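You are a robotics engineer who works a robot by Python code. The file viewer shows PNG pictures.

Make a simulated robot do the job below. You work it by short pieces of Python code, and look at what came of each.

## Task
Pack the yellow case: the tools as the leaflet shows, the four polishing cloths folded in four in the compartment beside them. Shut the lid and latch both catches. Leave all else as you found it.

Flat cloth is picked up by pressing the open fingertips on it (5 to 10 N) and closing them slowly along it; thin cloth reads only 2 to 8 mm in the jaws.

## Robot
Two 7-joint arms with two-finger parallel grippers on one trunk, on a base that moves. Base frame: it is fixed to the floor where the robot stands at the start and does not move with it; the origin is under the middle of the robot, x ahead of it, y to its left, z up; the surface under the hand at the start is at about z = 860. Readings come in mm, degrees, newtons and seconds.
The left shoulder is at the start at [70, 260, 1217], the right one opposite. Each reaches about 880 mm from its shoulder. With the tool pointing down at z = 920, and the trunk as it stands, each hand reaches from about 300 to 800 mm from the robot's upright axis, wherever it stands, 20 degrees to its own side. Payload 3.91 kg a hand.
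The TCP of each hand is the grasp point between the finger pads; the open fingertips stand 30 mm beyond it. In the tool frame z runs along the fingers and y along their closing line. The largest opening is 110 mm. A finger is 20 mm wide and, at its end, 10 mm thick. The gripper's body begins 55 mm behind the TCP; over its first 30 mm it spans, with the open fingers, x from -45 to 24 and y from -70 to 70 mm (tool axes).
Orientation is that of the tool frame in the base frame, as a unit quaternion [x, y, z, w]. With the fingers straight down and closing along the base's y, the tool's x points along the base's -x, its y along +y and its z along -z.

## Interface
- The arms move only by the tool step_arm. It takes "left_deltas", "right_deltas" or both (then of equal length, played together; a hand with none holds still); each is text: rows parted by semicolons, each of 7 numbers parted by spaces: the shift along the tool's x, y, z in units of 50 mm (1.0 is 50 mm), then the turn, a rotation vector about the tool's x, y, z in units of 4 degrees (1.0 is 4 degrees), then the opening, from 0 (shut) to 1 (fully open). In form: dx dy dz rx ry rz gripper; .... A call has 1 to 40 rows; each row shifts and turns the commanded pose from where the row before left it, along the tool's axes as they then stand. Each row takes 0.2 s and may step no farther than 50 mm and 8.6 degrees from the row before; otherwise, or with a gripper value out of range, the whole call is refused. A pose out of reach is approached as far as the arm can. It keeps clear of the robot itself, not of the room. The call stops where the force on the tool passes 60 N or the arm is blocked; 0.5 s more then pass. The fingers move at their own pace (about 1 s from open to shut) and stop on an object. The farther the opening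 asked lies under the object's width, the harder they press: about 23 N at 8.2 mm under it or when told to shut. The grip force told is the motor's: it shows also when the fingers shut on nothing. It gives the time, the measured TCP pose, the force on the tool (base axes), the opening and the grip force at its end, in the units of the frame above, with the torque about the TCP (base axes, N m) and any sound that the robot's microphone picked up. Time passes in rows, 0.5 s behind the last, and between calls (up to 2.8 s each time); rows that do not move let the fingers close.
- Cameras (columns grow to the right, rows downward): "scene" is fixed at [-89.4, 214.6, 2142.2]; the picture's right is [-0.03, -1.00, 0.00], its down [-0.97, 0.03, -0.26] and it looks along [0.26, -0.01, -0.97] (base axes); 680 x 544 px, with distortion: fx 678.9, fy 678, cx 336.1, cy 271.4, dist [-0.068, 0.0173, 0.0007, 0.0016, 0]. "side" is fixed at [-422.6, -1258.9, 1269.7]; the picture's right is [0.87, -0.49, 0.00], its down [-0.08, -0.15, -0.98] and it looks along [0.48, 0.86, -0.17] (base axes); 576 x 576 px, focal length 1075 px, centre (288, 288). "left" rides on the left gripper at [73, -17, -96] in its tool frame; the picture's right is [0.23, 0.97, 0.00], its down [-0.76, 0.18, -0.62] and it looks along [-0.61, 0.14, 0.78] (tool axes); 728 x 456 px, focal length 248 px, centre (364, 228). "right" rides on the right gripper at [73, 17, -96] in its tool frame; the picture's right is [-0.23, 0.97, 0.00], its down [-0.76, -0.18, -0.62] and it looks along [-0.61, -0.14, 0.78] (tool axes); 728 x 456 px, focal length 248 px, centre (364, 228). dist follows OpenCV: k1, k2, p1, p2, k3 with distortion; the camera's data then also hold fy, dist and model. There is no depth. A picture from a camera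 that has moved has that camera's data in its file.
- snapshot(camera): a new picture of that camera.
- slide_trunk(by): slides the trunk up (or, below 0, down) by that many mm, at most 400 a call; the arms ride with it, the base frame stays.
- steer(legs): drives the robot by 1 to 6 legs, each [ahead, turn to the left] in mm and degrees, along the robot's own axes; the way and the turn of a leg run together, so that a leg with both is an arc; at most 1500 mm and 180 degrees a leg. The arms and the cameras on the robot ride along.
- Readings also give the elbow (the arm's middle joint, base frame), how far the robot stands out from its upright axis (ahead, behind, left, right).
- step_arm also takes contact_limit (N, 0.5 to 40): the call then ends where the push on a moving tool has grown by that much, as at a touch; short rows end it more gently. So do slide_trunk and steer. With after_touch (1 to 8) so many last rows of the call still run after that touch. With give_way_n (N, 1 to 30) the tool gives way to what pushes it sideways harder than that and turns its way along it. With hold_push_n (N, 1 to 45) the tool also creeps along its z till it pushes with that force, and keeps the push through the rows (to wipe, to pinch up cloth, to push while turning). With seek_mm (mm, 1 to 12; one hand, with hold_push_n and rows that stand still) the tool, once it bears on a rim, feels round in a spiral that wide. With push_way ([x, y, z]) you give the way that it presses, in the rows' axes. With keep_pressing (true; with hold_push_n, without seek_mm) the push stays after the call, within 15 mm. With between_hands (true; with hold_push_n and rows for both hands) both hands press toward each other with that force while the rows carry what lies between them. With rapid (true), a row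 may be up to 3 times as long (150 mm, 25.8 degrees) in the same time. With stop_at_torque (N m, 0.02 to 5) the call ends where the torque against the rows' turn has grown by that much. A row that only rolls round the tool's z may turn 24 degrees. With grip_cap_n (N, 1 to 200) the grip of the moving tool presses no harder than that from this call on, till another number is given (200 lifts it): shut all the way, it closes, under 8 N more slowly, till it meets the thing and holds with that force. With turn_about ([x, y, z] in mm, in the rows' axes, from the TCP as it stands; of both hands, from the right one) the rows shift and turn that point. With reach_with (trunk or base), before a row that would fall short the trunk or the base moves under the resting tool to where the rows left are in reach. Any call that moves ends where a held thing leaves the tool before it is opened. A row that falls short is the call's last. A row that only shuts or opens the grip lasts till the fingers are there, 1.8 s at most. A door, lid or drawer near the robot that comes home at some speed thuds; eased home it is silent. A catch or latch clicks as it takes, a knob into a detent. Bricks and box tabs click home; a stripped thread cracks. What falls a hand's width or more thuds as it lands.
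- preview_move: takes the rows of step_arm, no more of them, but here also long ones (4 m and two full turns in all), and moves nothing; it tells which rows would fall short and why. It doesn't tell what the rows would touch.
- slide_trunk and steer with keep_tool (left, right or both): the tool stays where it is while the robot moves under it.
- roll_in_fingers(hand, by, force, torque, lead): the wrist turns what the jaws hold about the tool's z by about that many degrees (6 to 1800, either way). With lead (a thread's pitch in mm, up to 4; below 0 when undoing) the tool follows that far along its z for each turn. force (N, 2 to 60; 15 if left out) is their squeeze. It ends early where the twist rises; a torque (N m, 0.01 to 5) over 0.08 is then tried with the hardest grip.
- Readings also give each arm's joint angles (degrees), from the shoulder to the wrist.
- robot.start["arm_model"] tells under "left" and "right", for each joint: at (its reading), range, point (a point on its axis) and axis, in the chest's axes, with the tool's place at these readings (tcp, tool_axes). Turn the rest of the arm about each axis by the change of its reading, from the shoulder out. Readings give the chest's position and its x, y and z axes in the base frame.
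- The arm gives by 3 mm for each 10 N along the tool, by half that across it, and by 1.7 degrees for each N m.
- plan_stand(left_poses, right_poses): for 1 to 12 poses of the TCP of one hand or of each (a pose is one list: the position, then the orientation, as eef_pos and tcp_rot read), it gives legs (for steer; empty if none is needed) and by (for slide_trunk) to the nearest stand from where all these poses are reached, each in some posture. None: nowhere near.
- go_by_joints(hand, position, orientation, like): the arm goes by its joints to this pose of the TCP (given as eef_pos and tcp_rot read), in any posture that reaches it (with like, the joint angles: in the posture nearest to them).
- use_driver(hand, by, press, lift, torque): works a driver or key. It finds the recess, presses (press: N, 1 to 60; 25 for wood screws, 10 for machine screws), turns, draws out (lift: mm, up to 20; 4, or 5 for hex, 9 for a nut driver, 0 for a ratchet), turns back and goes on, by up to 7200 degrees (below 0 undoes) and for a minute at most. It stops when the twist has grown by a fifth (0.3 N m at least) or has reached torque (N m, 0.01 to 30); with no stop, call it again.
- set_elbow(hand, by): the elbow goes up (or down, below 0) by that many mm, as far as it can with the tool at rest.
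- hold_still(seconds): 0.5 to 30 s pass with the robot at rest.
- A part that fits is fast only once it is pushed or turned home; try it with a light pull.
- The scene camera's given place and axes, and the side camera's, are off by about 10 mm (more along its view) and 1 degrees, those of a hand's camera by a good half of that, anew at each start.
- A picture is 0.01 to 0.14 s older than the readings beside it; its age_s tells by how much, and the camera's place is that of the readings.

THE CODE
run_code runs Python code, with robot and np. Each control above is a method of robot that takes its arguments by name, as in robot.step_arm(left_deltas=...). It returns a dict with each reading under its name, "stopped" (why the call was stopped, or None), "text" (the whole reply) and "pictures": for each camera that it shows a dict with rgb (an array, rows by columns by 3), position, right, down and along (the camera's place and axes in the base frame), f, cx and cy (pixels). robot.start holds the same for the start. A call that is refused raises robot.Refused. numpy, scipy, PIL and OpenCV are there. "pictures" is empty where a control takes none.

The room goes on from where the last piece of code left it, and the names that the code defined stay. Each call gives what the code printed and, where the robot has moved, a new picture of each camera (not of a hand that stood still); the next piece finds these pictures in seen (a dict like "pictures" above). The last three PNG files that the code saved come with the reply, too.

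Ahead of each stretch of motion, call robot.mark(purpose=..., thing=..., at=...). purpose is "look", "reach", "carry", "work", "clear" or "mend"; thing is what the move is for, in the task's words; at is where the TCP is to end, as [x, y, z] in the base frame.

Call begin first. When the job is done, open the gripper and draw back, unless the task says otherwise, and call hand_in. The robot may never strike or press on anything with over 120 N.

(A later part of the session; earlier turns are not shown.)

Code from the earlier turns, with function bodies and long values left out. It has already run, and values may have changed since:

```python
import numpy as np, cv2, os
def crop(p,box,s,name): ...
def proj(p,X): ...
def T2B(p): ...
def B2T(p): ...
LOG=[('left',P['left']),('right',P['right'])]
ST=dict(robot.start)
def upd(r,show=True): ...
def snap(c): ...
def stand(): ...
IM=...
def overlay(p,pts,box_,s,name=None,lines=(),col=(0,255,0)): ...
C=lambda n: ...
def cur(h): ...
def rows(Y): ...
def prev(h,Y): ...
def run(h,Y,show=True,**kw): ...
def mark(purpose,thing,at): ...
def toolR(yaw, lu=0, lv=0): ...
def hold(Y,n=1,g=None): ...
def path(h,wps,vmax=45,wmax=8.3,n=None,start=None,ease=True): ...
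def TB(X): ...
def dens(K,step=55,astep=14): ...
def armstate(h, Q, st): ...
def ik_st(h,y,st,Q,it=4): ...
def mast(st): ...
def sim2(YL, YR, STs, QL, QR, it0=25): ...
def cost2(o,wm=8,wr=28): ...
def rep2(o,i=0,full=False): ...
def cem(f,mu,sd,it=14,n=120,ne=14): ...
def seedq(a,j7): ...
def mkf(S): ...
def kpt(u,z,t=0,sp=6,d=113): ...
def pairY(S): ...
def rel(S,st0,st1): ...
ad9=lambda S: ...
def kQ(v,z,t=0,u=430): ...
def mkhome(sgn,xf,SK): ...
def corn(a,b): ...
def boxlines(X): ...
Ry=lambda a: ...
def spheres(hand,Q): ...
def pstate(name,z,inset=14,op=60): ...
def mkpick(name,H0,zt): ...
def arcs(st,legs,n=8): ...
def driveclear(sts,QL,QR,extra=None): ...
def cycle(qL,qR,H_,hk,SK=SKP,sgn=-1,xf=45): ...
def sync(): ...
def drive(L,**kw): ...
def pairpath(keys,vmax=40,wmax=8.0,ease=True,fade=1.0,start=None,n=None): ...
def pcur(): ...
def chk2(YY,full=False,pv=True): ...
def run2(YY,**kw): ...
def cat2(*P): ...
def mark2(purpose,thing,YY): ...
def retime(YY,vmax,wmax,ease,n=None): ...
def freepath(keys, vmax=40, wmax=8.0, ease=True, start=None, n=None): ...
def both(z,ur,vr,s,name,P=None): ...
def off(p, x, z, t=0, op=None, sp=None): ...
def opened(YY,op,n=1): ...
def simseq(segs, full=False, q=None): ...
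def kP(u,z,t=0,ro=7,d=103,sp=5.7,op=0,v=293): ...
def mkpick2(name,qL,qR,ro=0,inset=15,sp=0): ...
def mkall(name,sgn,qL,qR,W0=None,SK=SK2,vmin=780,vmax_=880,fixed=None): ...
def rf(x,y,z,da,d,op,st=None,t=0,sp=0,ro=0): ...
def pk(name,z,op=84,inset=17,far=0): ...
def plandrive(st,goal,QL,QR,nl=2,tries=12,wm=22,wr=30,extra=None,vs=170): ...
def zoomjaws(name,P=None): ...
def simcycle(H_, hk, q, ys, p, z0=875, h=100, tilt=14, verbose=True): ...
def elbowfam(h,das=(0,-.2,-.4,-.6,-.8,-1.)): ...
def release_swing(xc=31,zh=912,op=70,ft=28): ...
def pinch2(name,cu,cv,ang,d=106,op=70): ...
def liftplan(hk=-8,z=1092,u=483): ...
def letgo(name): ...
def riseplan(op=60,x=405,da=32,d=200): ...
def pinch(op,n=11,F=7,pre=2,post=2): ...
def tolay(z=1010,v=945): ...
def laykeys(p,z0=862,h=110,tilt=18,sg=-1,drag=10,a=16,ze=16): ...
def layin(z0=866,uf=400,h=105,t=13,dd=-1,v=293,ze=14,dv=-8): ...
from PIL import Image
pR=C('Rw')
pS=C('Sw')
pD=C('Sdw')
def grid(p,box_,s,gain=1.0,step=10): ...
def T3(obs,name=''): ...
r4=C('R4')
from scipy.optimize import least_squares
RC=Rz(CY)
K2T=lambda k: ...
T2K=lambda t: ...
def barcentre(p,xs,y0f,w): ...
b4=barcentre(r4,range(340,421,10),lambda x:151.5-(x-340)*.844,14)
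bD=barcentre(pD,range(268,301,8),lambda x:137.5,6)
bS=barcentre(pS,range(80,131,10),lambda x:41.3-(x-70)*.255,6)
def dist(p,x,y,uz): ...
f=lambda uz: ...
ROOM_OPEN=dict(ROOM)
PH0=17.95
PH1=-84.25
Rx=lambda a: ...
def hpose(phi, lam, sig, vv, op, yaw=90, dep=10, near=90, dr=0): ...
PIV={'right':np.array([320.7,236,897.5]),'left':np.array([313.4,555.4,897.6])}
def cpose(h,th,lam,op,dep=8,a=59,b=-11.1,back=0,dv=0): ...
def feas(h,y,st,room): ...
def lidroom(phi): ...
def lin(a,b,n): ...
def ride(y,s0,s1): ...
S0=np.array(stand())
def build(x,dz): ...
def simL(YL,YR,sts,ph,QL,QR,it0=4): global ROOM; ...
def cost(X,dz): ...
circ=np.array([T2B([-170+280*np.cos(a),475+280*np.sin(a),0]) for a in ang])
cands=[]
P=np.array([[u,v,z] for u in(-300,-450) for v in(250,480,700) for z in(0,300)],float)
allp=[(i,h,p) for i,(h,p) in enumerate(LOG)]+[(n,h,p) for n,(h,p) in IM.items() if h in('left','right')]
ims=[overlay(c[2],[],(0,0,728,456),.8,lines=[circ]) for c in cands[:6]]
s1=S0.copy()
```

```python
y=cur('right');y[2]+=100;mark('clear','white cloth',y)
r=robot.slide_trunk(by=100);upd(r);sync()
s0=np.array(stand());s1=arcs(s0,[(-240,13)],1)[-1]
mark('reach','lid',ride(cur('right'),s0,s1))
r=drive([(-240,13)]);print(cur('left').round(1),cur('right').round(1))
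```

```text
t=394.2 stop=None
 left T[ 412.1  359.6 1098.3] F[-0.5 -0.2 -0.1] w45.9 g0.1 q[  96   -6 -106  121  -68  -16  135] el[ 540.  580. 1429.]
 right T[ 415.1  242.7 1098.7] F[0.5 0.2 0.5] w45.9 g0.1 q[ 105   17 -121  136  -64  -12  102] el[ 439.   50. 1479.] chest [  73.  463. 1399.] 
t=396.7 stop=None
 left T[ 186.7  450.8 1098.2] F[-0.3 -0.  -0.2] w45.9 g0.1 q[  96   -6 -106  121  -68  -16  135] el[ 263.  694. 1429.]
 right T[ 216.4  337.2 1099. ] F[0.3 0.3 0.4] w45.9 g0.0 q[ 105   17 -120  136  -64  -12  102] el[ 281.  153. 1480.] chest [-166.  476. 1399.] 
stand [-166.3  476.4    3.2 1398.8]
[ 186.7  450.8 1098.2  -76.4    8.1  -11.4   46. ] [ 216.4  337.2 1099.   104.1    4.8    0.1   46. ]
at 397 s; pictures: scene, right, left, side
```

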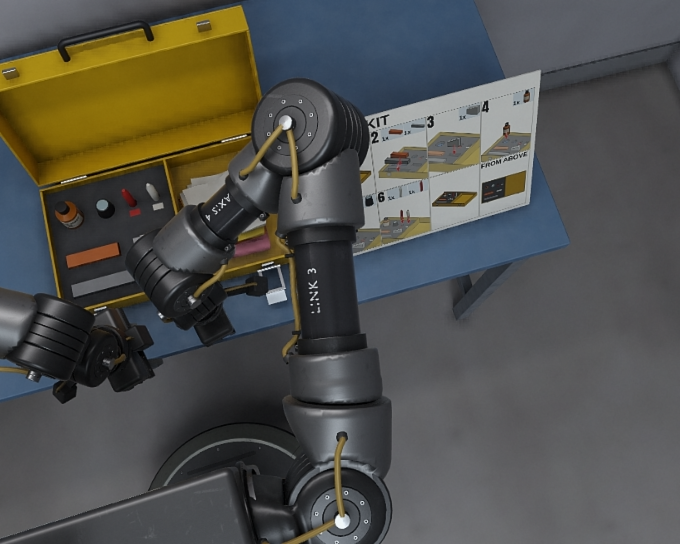

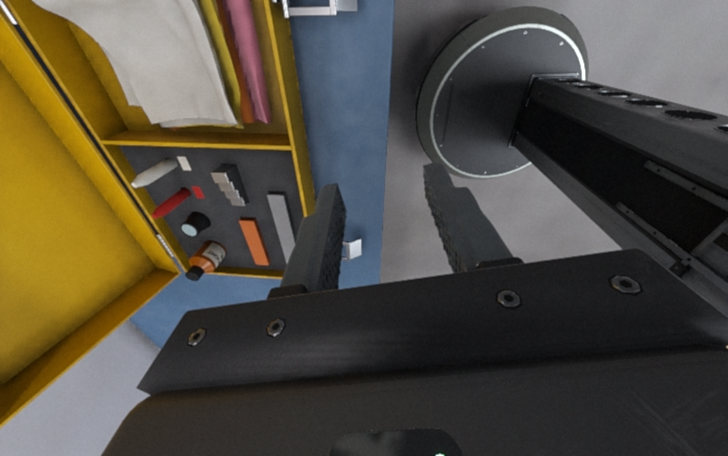

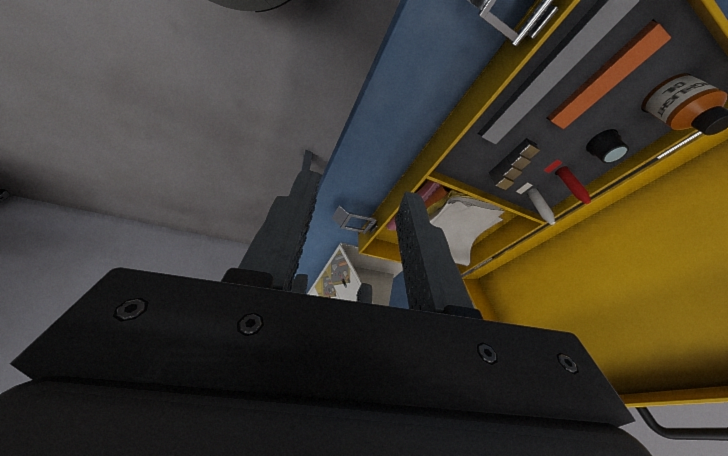

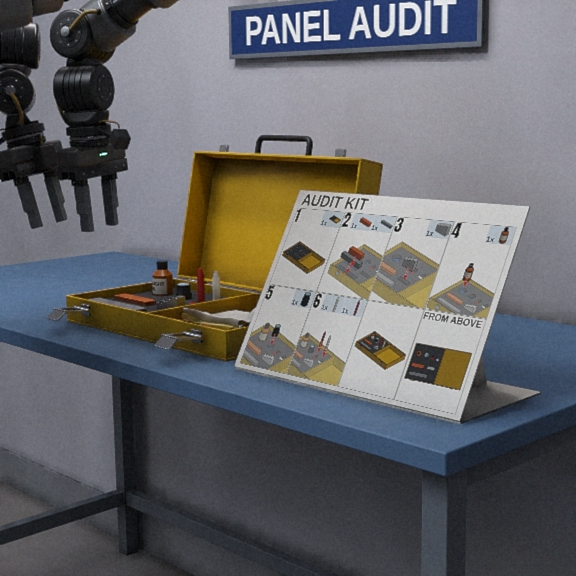

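```python
IM['Lx']=('left',seen['left']);IM['Rx']=('right',seen['right']);IM['Sx']=('scene',seen['scene']);IM['Sdx']=('side',seen['side'])
a=grid(seen['side'],(290,195,530,420),4.4,1.15,step=1000);Image.fromarray(a).save('a.png')
Image.fromarray(np.hstack([grid(seen['right'],(20,0,330,290),2.2,1.2,50),grid(seen['left'],(418,0,728,290),2.2,1.7,50)])).save('b.png')
Image.fromarray(grid(seen['side'],(60,240,270,365),5,1.4,1000)).save('c.png')
```

```text
at 397 s; pictures: a.png, b.png, c.png
```

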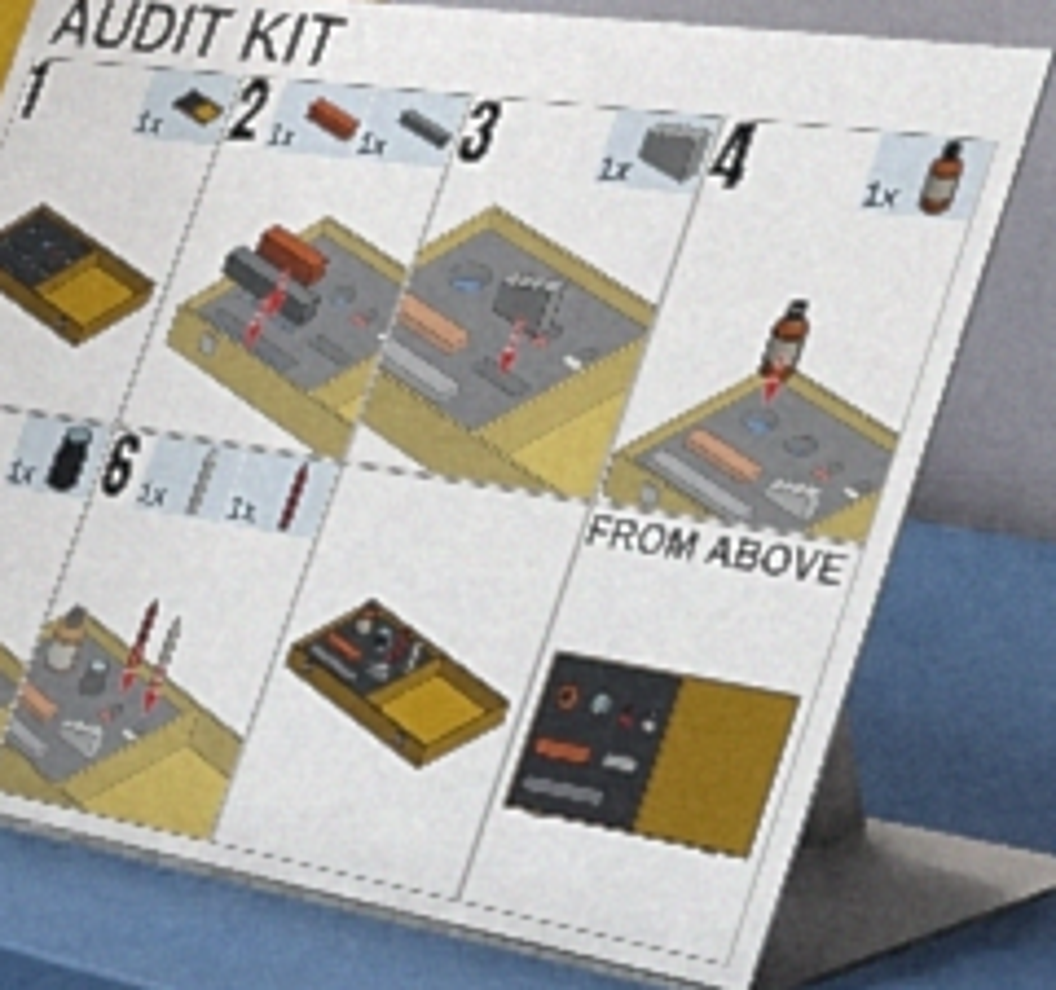

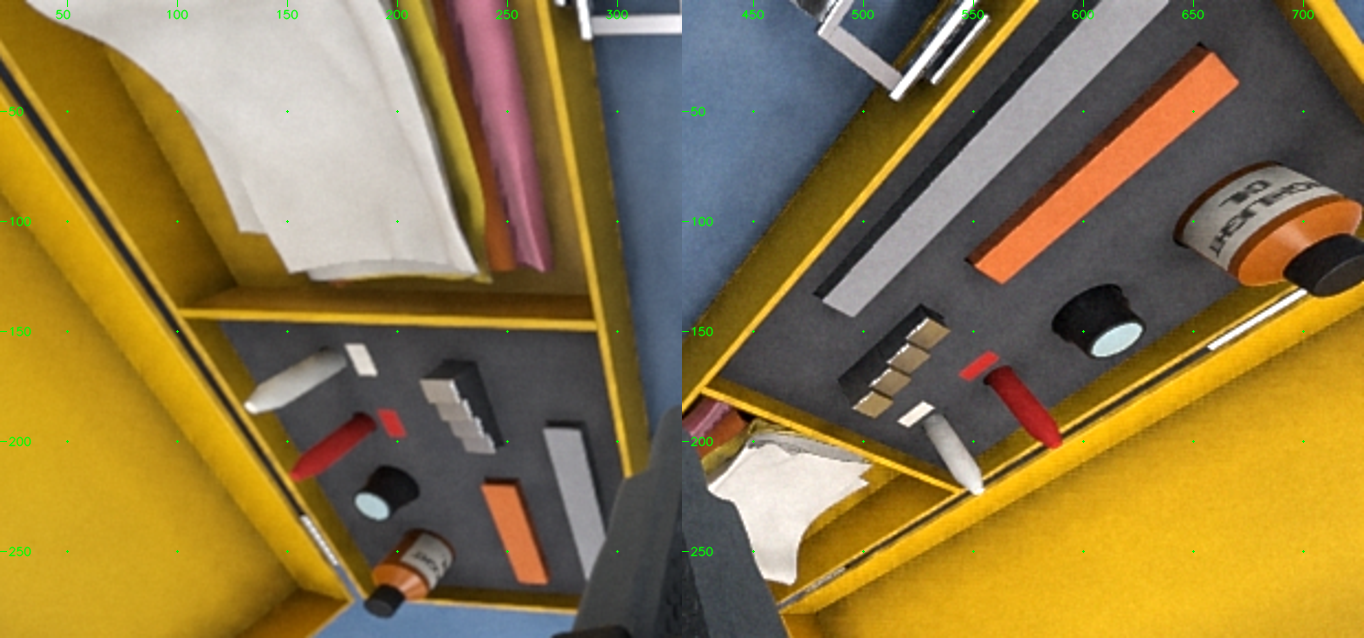

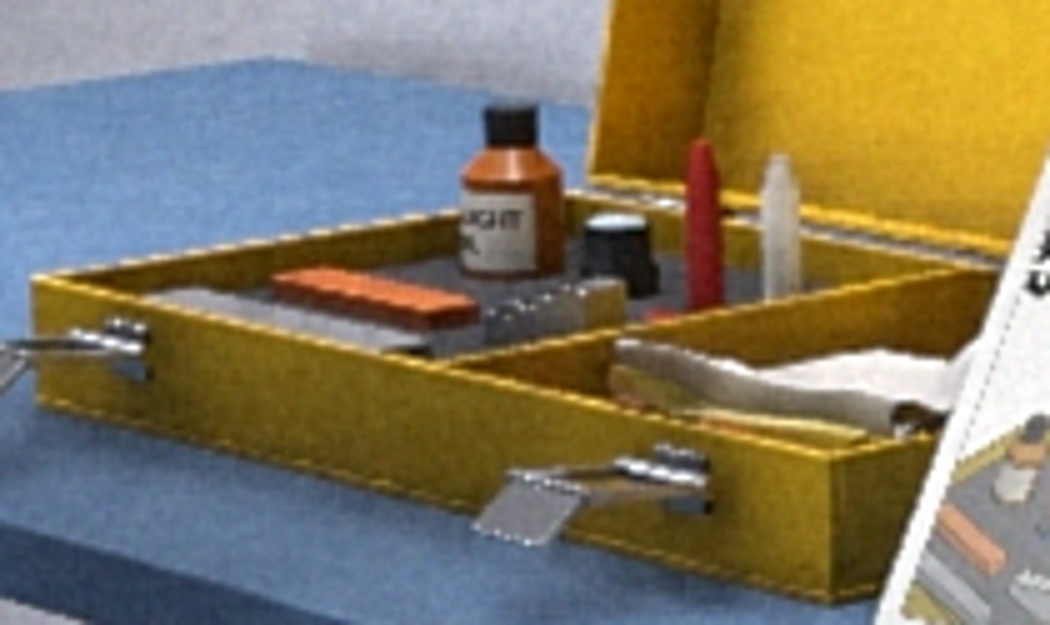

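```python
T3([(C('Lx'),466,263),(pR,242,178)],'white far right corner')
st=np.array(stand());ROOM=lidroom(PH0)
L0,L1,SG0,SG1,VV=38,46,10,32,-30
def arcY(n,ph0=PH0,ph1=PH1,op=0,dep=12,w=None):
    ks=np.linspace(0,1,n+1) if w is None else np.r_[0,np.cumsum(w)/np.sum(w)]
    out=[]
    for k in ks:
        ph=ph0+(ph1-ph0)*k;f=(ph-PH0)/(PH1-PH0);out.append(hpose(ph,L0+(L1-L0)*f,SG0+(SG1-SG0)*f,VV,op,dep=dep))
    return np.array(out),ph0+(ph1-ph0)*ks
# waiting pose candidates for the left hand
for lam,du,dz_ in((10,-25,70),(5,-25,80),(10,-35,80),(15,-30,60),(20,-20,60),(10,-15,50)):
    W=cpose('left',3.5,lam,60);W[0]+=du;W[2]+=dz_
    Y=path('left',[W]);Q=np.array([ST['left_joint angles']],float)
    for y in Y: Q,ok=ik_st('left',y,st[None],Q,5)
    dm=[]
    for ph in np.linspace(PH0,PH1,25):
        ROOM=lidroom(ph);S,r_,D,db,mg=armstate('left',Q,st[None]);dm.append(D.min())
    tip=W[:3]+30*toolR(*W[3:6])[:,2]
    print(lam,du,dz_,W.round(),Q[0].round(),ok,'mg',mg.min().round(),'body',db.round(),'lid',np.min(dm).round(),'tip',tip.round())
```

```text
white far right corner [535.3 241.6 923.8] [1.2 1.2]
10 -25 70 [ 225.  554.  982. -179.   10.    0.   60.] [  90.   -2. -127.  113.  -59.  -23.   20.] [ True] mg 21.0 body [22.] lid 51.0 tip [230. 554. 952.]
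5 -25 80 [ 227.  554.  992. -179.    5.    0.   60.] [  91.    0. -125.  112.  -58.  -16.   16.] [ True] mg 23.0 body [26.] lid 43.0 tip [230. 554. 962.]
10 -35 80 [ 215.  554.  992. -179.   10.    0.   60.] [  91.   -2. -126.  116.  -61.  -24.   23.] [ True] mg 21.0 body [22.] lid 65.0 tip [220. 554. 962.]
15 -30 60 [ 218.  554.  971. -179.   15.    0.   60.] [  88.   -5. -130.  115.  -61.  -31.   26.] [ True] mg 18.0 body [17.] lid 63.0 tip [226. 554. 942.]
20 -20 60 [ 226.  554.  971. -179.   20.    0.   60.] [  88.   -7. -131.  115.  -62.  -36.   30.] [ True] mg 16.0 body [13.] lid 67.0 tip [237. 554. 943.]
10 -15 50 [ 235.  554.  962. -179.   10.    0.   60.] [  88.   -2. -129.  109.  -56.  -23.   16.] [ True] mg 21.0 body [22.] lid 32.0 tip [240. 554. 932.]
at 397 s; pictures: none, as the robot has not moved
```

```python
WL=cpose('left',3.5,10,60);WL[0]-=25;WL[2]+=70
pre=hpose(PH0,L0,SG0,VV,34,dep=58);y0=cur('right');via=y0+(pre-y0)*.7;via[2]=pre[2]-12
YR=path('right',[via,pre],vmax=45);N=len(YR)-1
YL=path('left',[WL],n=max(N,14));N=len(YL)-1;YR=path('right',[via,pre],n=N)
ROOM=lidroom(PH0);YY=[YL,YR];o=chk2(YY);print(YR[[0,N//2,-1]].round())
A,ph=arcY(18)
# whole sequence for the right arm
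Yall=np.vstack([YR,A]);phs=[PH0]*len(YR)+list(ph);Lall=np.vstack([YL,[WL]*len(A)])
o2=simL(Lall[None],Yall[None],st[None],phs,np.array([ST['left_joint angles']]),np.array([ST['right_joint angles']]));rep2(o2)
print(robot.preview_move(right_deltas=rows(Yall))['text'])
```

```text
14 rows
  L margin 16 (j5 @0) room 150 (case @14) body 14 maxdq 9 [  96.   -6. -106.  121.  -68.  -16.  135.] [  90.   -2. -127.  113.  -59.  -23.   20.]
  R margin 8 (j4 @0) room 97 (handle @14) body 46 maxdq 10 [ 105.   17. -121.  136.  -64.  -12.  102.] [ 105.   12. -119.   56.  -43.    4.   51.]
  arms 34 @0 mast 436
every row is in reach
[[ 216.  337. 1099.  104.    5.    0.   46.]
 [ 419.  349. 1207.  100.   20.    6.   40.]
 [ 645.  363. 1243.   95.   37.   12.   34.]]
  L margin 16 (j5 @0) room 51 (hook2 @28) body 14 maxdq 9 [  96.   -6. -106.  121.  -68.  -16.  135.] [  90.   -2. -127.  113.  -59.  -23.   20.]
  R margin 8 (j4 @0) room 48 (handle @33) body 36 maxdq 16 [ 105.   17. -121.  136.  -64.  -12.  102.] [  52.   44. -116.  116.   27.  -38.   -6.]
  arms 34 @0 mast 436
every row is in reach
at 397 s; pictures: scene, side
```

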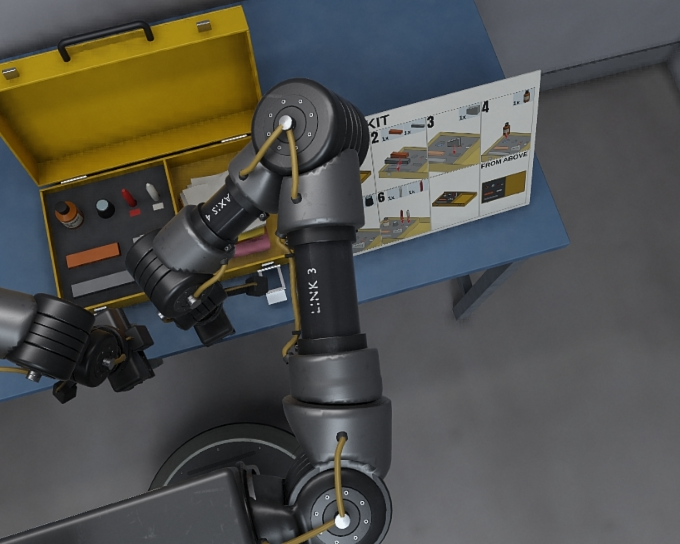

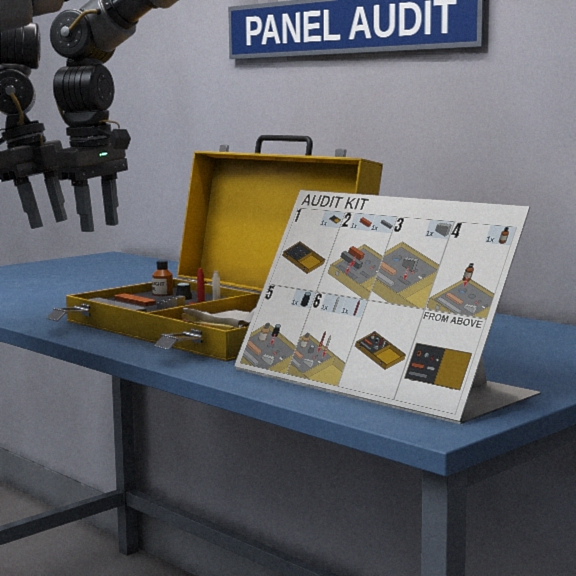

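```python
mark('reach','lid',YR[-1]);r=run2(YY)
```

```text
t=400.2 stop=None
 left T[223.9 554.2 981.8] F[-0.1 -0.4  0. ] w58.8 g0.1 q[  90   -2 -127  113  -59  -23   20] el[ 266.  725. 1379.]
 right T[ 643.2  362.4 1245.3] F[-0.   0.6  0.4] w33.9 g0.0 q[ 105   12 -118   56  -43    4   50] el[ 285.  187. 1483.] chest [-168.  477. 1400.] {"left joints allow a turn about the tool's z of": [200.0, -150.0], "right joints allow a turn about the tool's z of": [340.0, -240.0]}
 pair [ 445.2  461.2 1087.2  156.7  470.7   16.1   -9.9   60.    18.8]
at 400 s; pictures: scene, right, left, side
```

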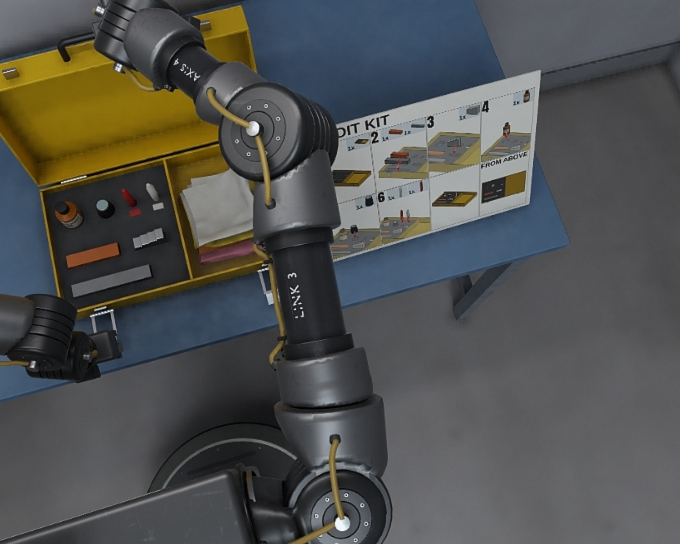

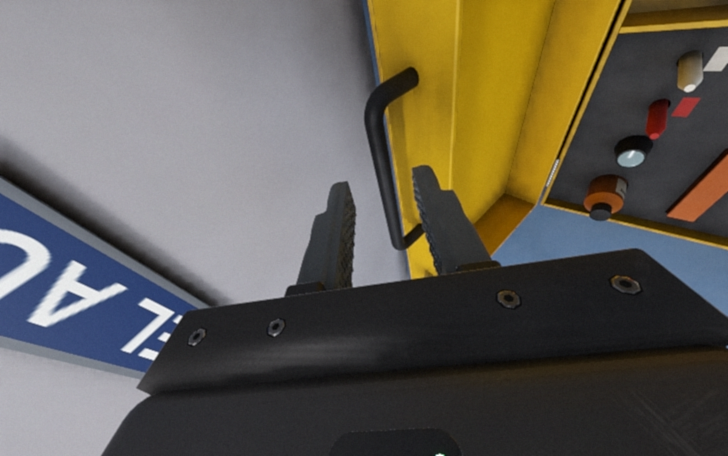

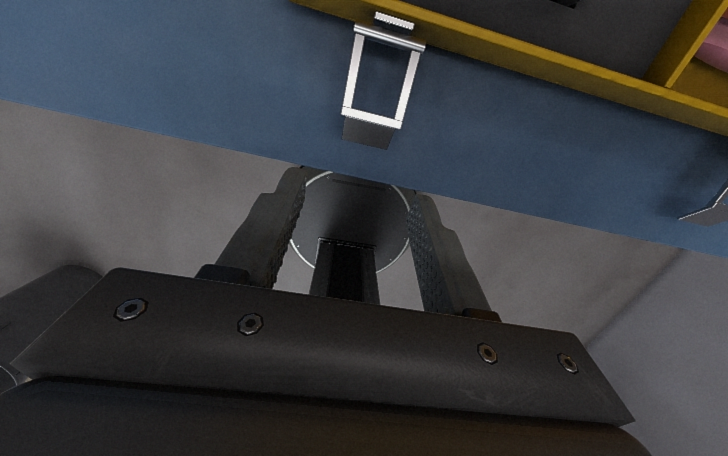

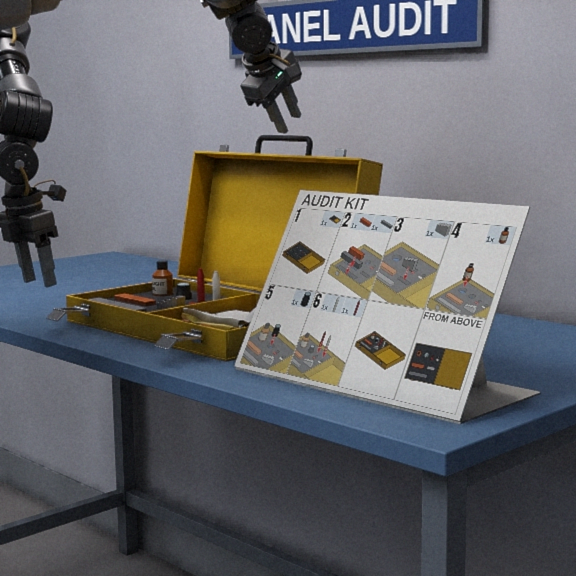

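```python
IM['Ly']=('left',seen['left']);IM['Ry']=('right',seen['right'])
ry=C('Ry');ly=C('Ly')
def rowcentre(p,ys,x0f,w):
    q=dict(p);q['rgb']=p['rgb'].transpose(1,0,2);b=barcentre(q,ys,x0f,w);return b[:,[1,0,2]]
bY=rowcentre(ry,range(130,231,20),lambda y:376+(y-130)*.195,15);print(bY.round(1))
f=lambda uz:np.r_[[dist(r4,x,y,uz) for x,y,_ in b4[:-1]],[dist(ry,x,y,uz) for x,y,_ in bY],[.3*dist(pD,x,y,uz) for x,y,_ in bD],[.3*dist(pS,x,y,uz) for x,y,_ in bS]]
s=least_squares(f,[678,1199]);print(s.x,f(s.x).round(1))
B_=T2K([s.x[0],403.5,s.x[1]]);print(B_,np.hypot(B_[0],B_[2]),np.degrees(np.arctan2(B_[0],B_[2])))
bar=np.array([T2B(K2T([B_[0],v,B_[2]])) for v in(-60,60)])
def catchlines(h,th):
    t=np.radians(th);P=lambda a,b,v:T2B(PIV[h]+RC@np.array([-a*np.cos(t)+b*np.sin(t),v,a*np.sin(t)+b*np.cos(t)]))
    return [np.array([P(0,1,-21),P(48.6,.7,-21),P(48.6,.7,21),P(0,1,21)]),np.array([P(48.6,.5,-17.6),P(65.2,-14.7,-17.6),P(65.2,-14.7,17.6),P(48.6,.5,17.6)]),np.array([P(0,0,-22.5),P(0,0,22.5)])]
a=overlay(ry,[],(310,50,490,270),4,lines=[bar]);b=overlay(ly,[],(310,0,460,165),880/165,lines=catchlines('left',3.5))
Image.fromarray(np.hstack([a,b[:880]])).save('a.png')
y=cur('right');R_=toolR(*y[3:6]);print('bar in tool',(K2T([B_[0],VV,B_[2]])-y[:3])@R_, y.round(1),pre.round(1))
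print(robot.hold_still.__doc__ if False else '')
```

```text
[[376.  130.   21. ]
 [379.6 150.   19.3]
 [383.5 170.   17.8]
 [387.3 190.   16.6]
 [391.3 210.   15.4]
 [394.8 230.   13.5]]
[ 680.02125784 1194.51016539] [-0.3 -0.4 -0.4 -0.4 -0.4 -0.4 -0.5 -0.4  0.9  0.7  0.7  0.6  0.6  0.3 -1.5 -1.5 -1.5 -1.4 -1.3  0.2  0.2  0.3  0.1  0.2  0.2]
[ 92.93994104  -0.3708359  281.21016539] 296.17054168312995 18.288717186908794
bar in tool [ 0.63124474  1.64170986 64.19494053] [ 643.2  362.4 1245.3   95.1   37.5   11.8   34. ] [ 645.2  362.9 1243.1   94.9   37.3   11.7   34. ]
at 400 s; pictures: a.png
```

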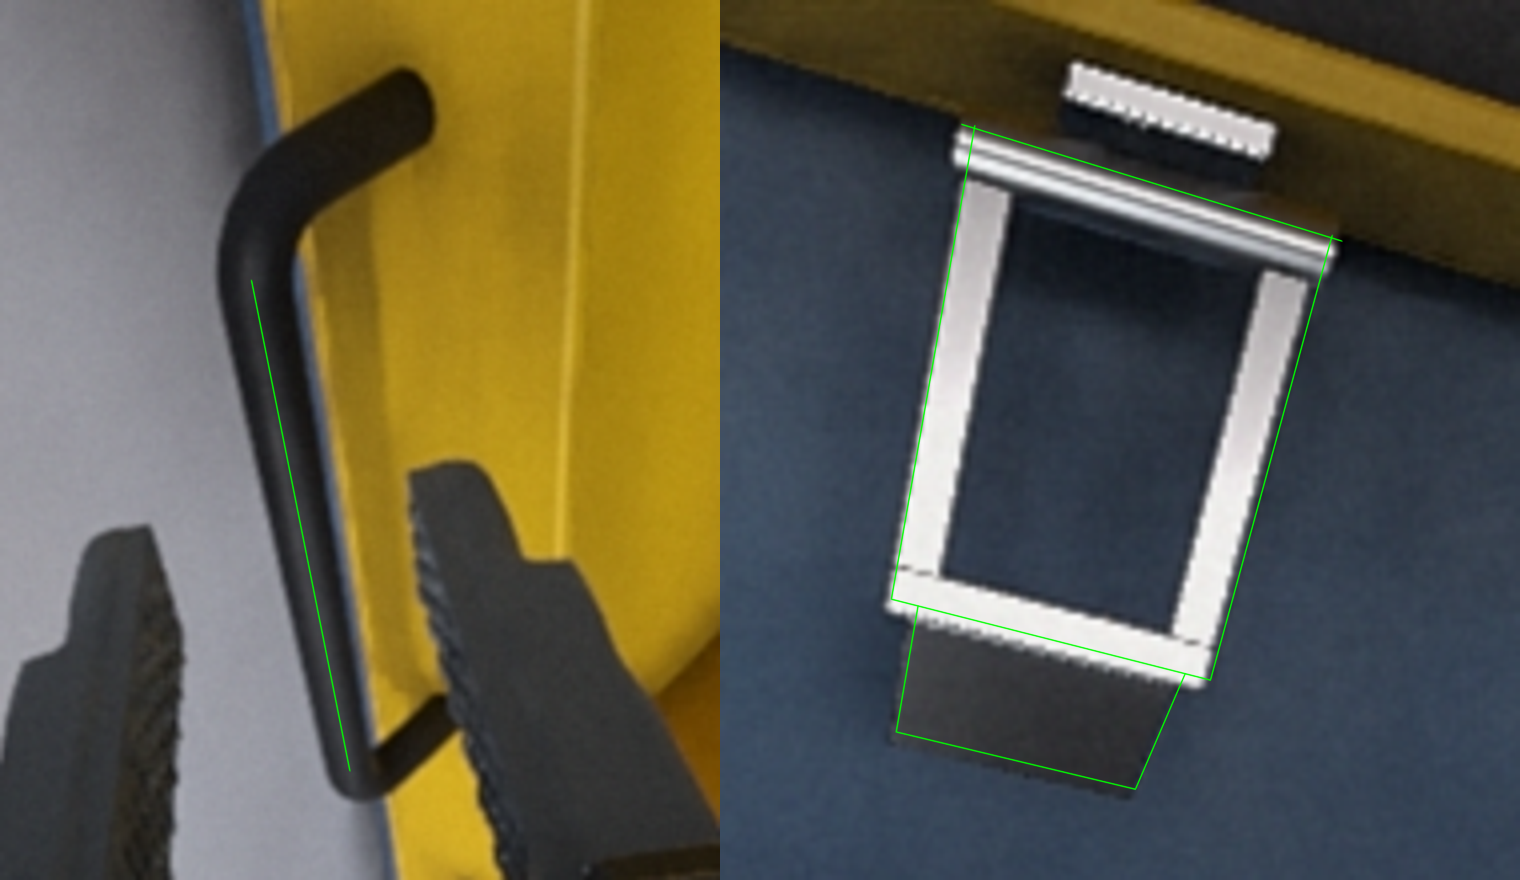

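```python
RB,PH0,PH1=296.5,18.25,-84.05
DEP=14
G=hpose(PH0,L0,SG0,VV,25,dep=DEP)
Y=path('right',[G],vmax=20);Y[1:,6]=np.minimum(Y[1:,6],26);Y=hold(Y,1,0);print(Y.round(1))
mark('reach','lid',G);r=run('right',Y,grip_cap_n=10)
```

```text
[[ 643.2  362.4 1245.3   95.1   37.5   11.8   34. ]
 [ 648.   363.8 1238.7   95.1   37.5   11.7   26. ]
 [ 657.7  366.8 1225.5   95.    37.4   11.7   26. ]
 [ 667.4  369.8 1212.3   94.9   37.3   11.7   26. ]
 [ 672.2  371.2 1205.8   94.9   37.3   11.7   25. ]
 [ 672.2  371.2 1205.8   94.9   37.3   11.7    0. ]]
t=402.5 stop=None
 right T[ 671.6  371.5 1204.9] F[-1.7  0.1  0.5] w12.0 g8.5 q[  98    6 -120   40  -40    9   46] el[ 293.  230. 1441.] chest [-168.  477. 1400.] {"right joints allow a turn about the tool's z of": [360.0, -240.0]}
at 403 s; pictures: scene, right, side
```

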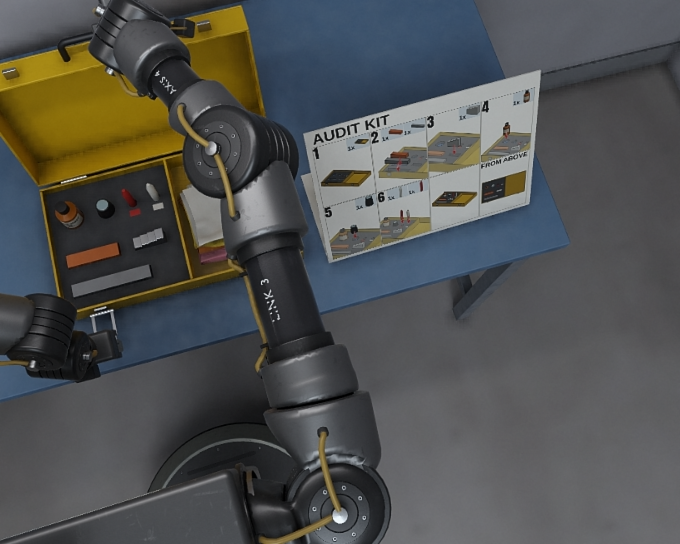

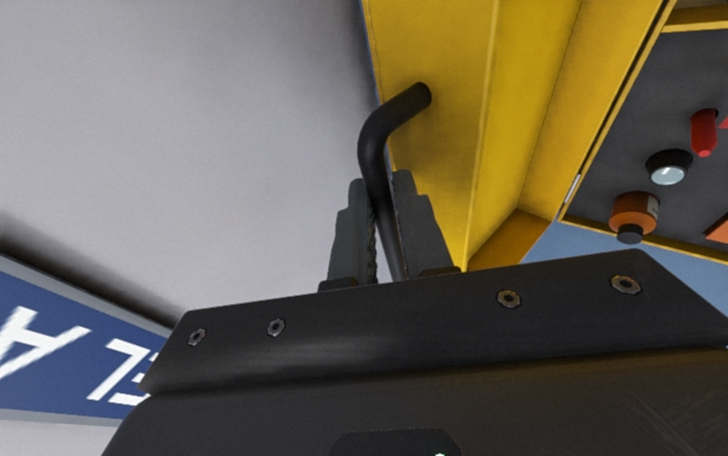

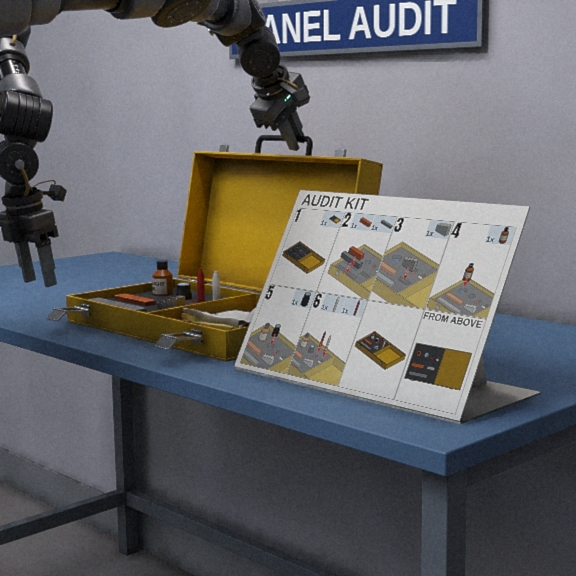

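```python
w=np.r_[.3,.6,.85,np.ones(13),.85,.6,.4,.2]
A,ph=arcY(len(w),PH0,PH1+3.0,op=0,dep=DEP,w=w)
print(np.linalg.norm(np.diff(A[:,:3],axis=0),axis=1).round(), A[0].round(1),A[-1].round(1))
o2=simL(np.array([cur('left')]*len(A))[None],A[None],np.array(stand())[None],list(ph),np.array([ST['left_joint angles']]),np.array([ST['right_joint angles']]));rep2(o2)
t=prev('right',A);print(t)
if 'every row is in reach' in t:
    mark('work','lid',A[-1]);r=run('right',A)
```

```text
[ 9. 18. 26. 31. 31. 31. 31. 31. 31. 31. 31. 31. 31. 31. 31. 31. 26. 18. 12.  6.] [ 672.2  371.2 1205.8   94.9   37.3   11.7    0. ] [286.6 357.  967.8 104.9  39.8  35.6   0. ]
  L margin 21 (j2 @0) room 51 (hook2 @14) body 23 maxdq 0 [  90.   -2. -127.  113.  -59.  -23.   20.] [  90.   -2. -127.  113.  -59.  -23.   20.]
  R margin 15 (j4 @14) room 47 (handle @20) body 36 maxdq 14 [  99.    6. -121.   40.  -40.   10.   46.] [  54.   45. -116.  118.   25.  -40.   -4.]
  arms 107 @16 mast 438
every row is in reach
t=407.0 stop=None
 right T[286.5 359.  967.7] F[-0.3  0.1 -1.7] w12.0 g9.4 q[  56   45 -118  118   25  -42   -4] el[ 160.  -12. 1224.] chest [-168.  477. 1399.] {"right joints allow a turn about the tool's z of": [180.0, -170.0]}
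at 407 s; pictures: scene, right, side
```

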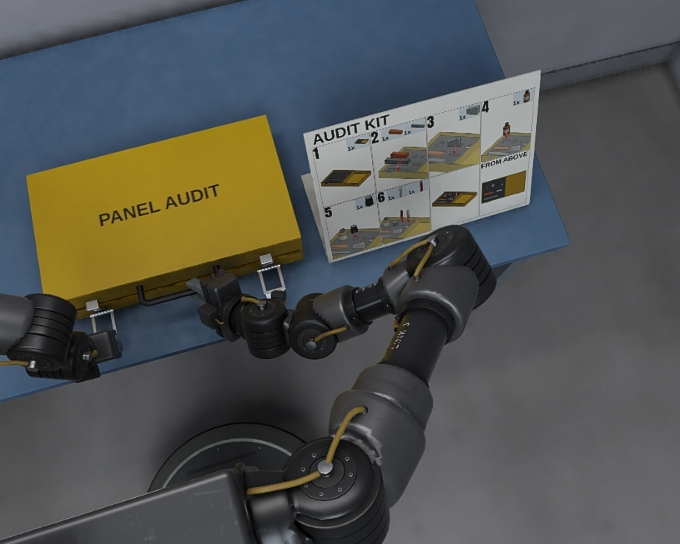

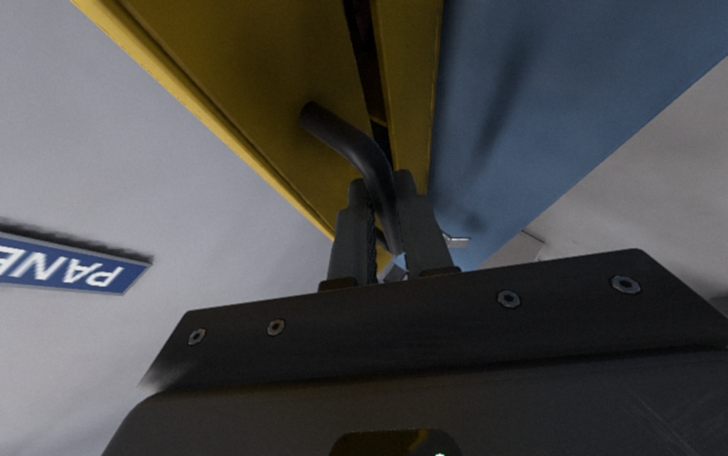

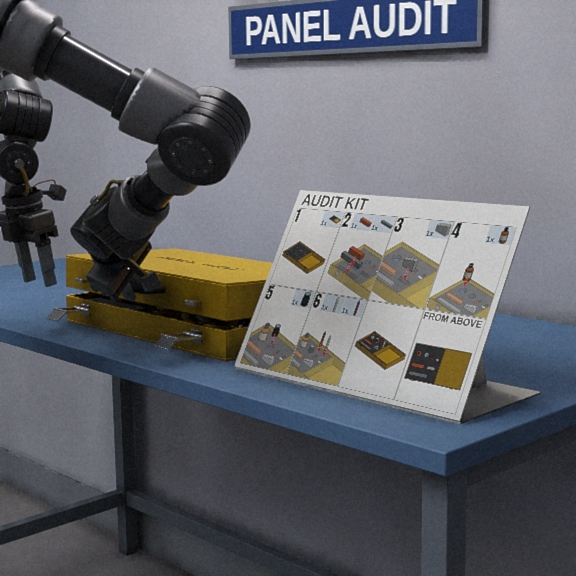

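```python
A2,ph2=arcY(6,PH1+3.0,PH1-1.2,op=0,dep=DEP,w=np.array([1.2,1.2,1,.7,.6,.6]))
print(A2[:,2].round(1))
mark('work','lid',hpose(PH1,L1,SG1,VV,0,dep=DEP));r=run('right',A2,contact_limit=4);print(r['text'][:400]);snap('left');
```

```text
[967.8 962.9 958.  953.9 951.  948.5 946.1]
t=408.9 stop=stopped in row 6 (right hand): the force on the tool changed by as much as was asked; the commanded pose now lies on the row's line, as far along as the tool got
 right T[284.2 358.6 950. ] F[0.2 1.4 0.8] w12.0 g10.1 q[  53   44 -118  115   28  -38   -6] el[ 152.   -9. 1211.] chest [-168.  477. 1399.] {"right joints allow a turn about the tool's z of": [180.0, -170.0], 'stopped in row 6 (right hand)': "the force on the tool changed by as much as was asked; the commanded pose now lies on the row's line, as far along as the tool got"}
clock: 408.9
left_eef_pos: [83.1, 592.0, 982.4]
left_tcp_rot: [0.987, 0.134, 0.085, -0.012]
left_ft_force: [-0.1, -0.2, -0.1]
left_moment: [0.04, -0.01, 0.0]
left_grip_width: 58.8
left_gripper_force: 0.0
left_joint angles: [89.9, -1.7, -126.7, 113.3, -59.2, -23.1, 20.1]
left_elbow: [83.0, 768.0, 1379.0]
right_eef_pos: [189.0, 416.7, 950.0]
right_tcp_rot: [0.768, -0.45, 0.025, -0.456]
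right_ft_forc
at 409 s; pictures: scene, right, side
```

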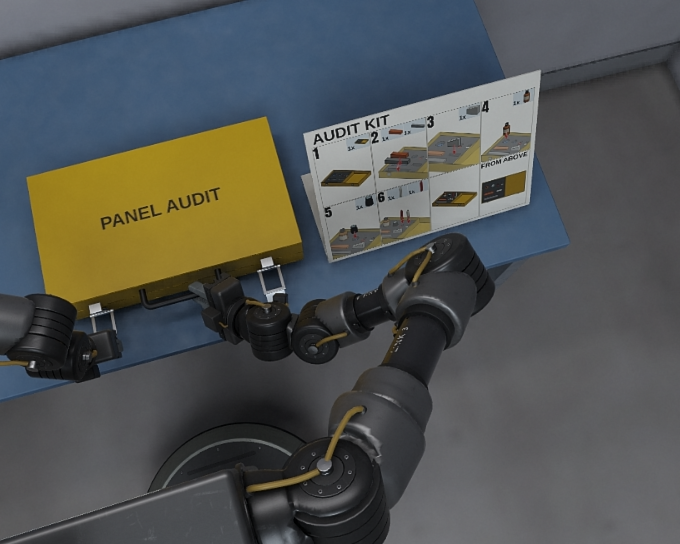

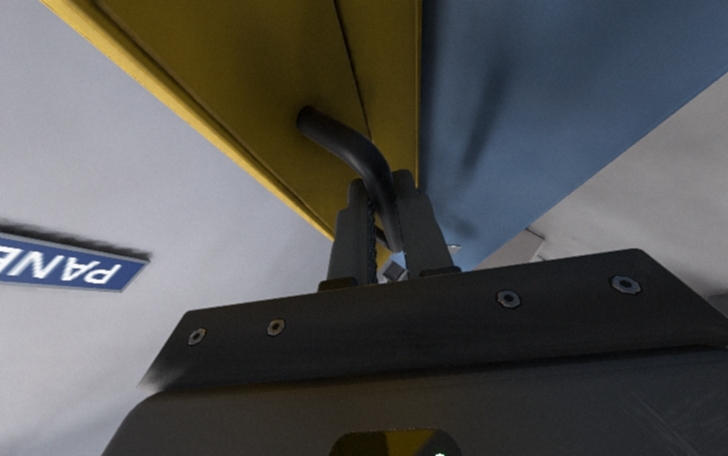

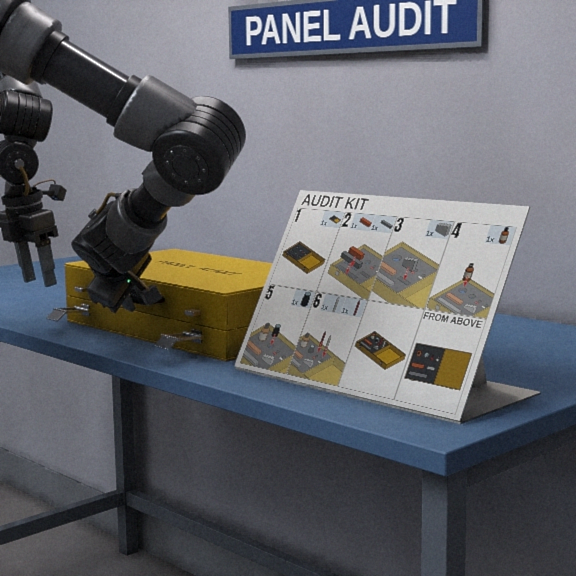

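```python
IM['Lz']=('left',LOG[-1][1]);IM['Rz']=('right',seen['right']);lz=C('Lz');print(LOG[-1][0])
hookl=lambda v0:np.array([T2B(K2T([-278.7,v0+dv,z])) for dv,z in((-12,16),(12,16),(12,24),(-12,24),(-12,16))])
a=overlay(lz,[],(290,0,490,165),5,lines=catchlines('left',3.5)+[hookl(160)]);Image.fromarray(a).save('a.png')
crop(seen['side'],(40,250,260,370),5,'b.png')
Image.fromarray(np.clip(IM['Lz'][1]['rgb']*1.6,0,255).astype(np.uint8)).save('c.png')
print(cur('left').round(1))
```

```text
left
[ 223.8  554.3  982.4 -178.5    9.8    0.3   60. ]
at 409 s; pictures: a.png, b.png, c.png
```

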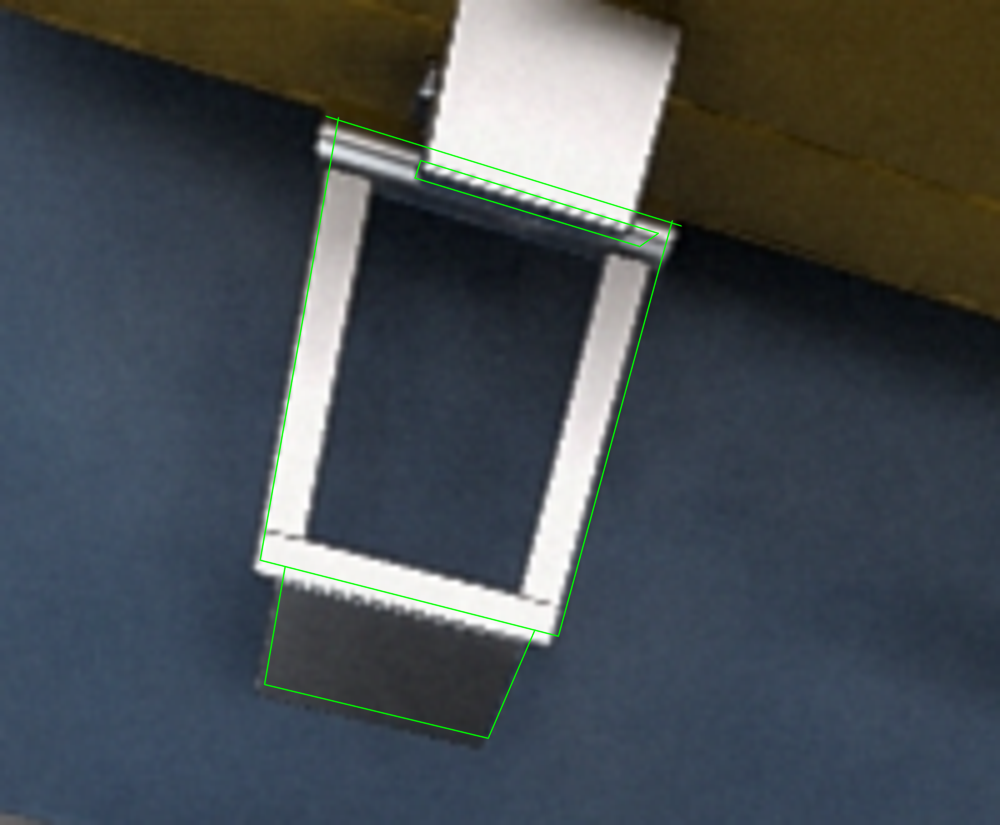

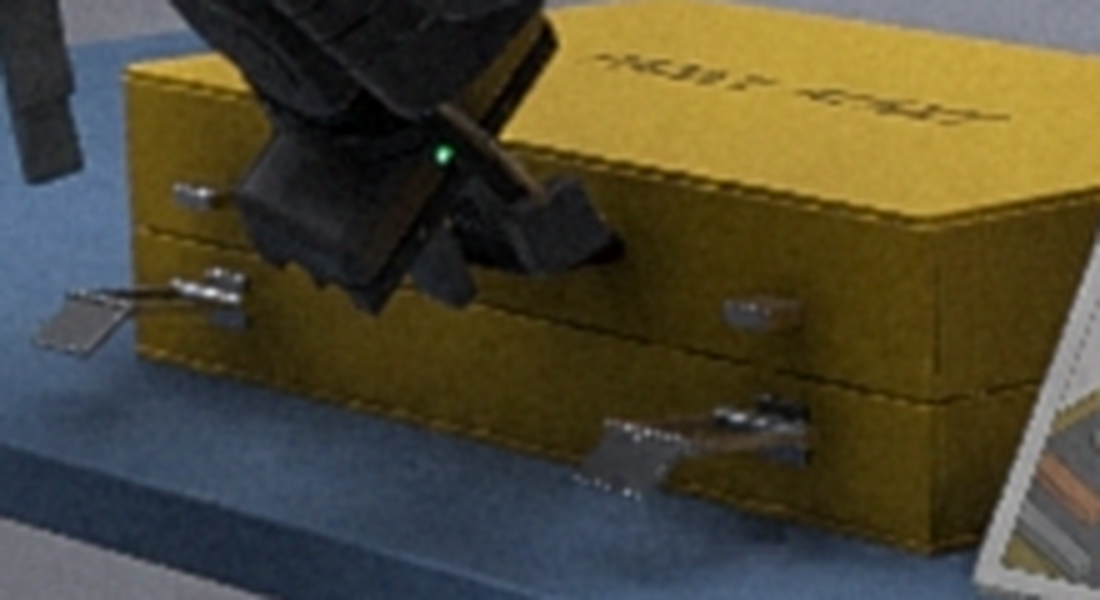

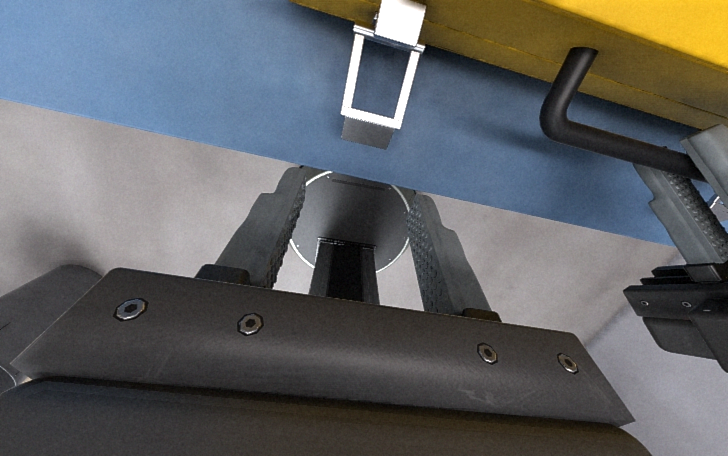

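```python
PIV['left']=np.array([312.0,556.1,897.6])
CL0,CL1=28,10
def swing(h,th0,th1,w,op=0,**kw):
    ths=th0+(th1-th0)*np.r_[0,np.cumsum(w)/np.sum(w)]
    return np.array([cpose(h,t,CL0+(CL1-CL0)*min(1,(t-3.5)/86.5),op,**kw) for t in ths])
G=cpose('left',3.5,CL0,54);P_=cpose('left',3.5,CL0-5,54,back=28)
Y=path('left',[P_,G],vmax=22);Y=hold(Y,1,0);print(Y.round(1))
SW=swing('left',3.5,92,np.ones(8))
Yall=np.vstack([Y,SW[1:]])
o2=simL(Yall[None],np.array([cur('right')]*len(Yall))[None],np.array(stand())[None],[PH1]*len(Yall),np.array([ST['left_joint angles']]),np.array([ST['right_joint angles']]));rep2(o2)
t=prev('left',Yall);print(t)
if 'every row is in reach' in t:
    mark('reach','left catch',G);r=run('left',Y,grip_cap_n=12)
```

```text
[[ 223.8  554.3  982.4 -178.5    9.8    0.3   60. ]
 [ 225.1  554.2  973.1 -178.6   12.9    0.4   58.1]
 [ 228.5  554.2  954.5 -178.6   18.4    0.5   55.2]
 [ 232.9  554.2  936.2 -178.6   23.     0.6   54. ]
 [ 238.7  554.3  918.3 -178.6   26.6    0.6   54. ]
 [ 242.1  554.4  909.5 -178.6   28.     0.7   54. ]
 [ 242.1  554.4  909.5 -178.6   28.     0.7    0. ]]
  L margin 15 (j2 @5) room 57 (handle @6) body 9 maxdq 8 [  90.   -2. -127.  113.  -59.  -23.   20.] [  91.    0. -128.   99.  -54.  -15.    6.]
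  R margin 29 (j4 @0) room 47 (handle @1) body 99 maxdq 0 [  53.   44. -118.  115.   28.  -38.   -6.] [  53.   44. -118.  115.   28.  -38.   -6.]
  arms 110 @5 mast 438
every row is in reach
t=411.6 stop=None
 left T[242.4 553.8 910.2] F[-0.7 -2.8  0.2] w35.7 g11.4 q[  74   -4 -129  104  -67  -51   21] el[ 247.  713. 1278.] chest [-168.  477. 1398.] {"left joints allow a turn about the tool's z of": [200.0, -160.0]}
at 412 s; pictures: scene, left, side
```

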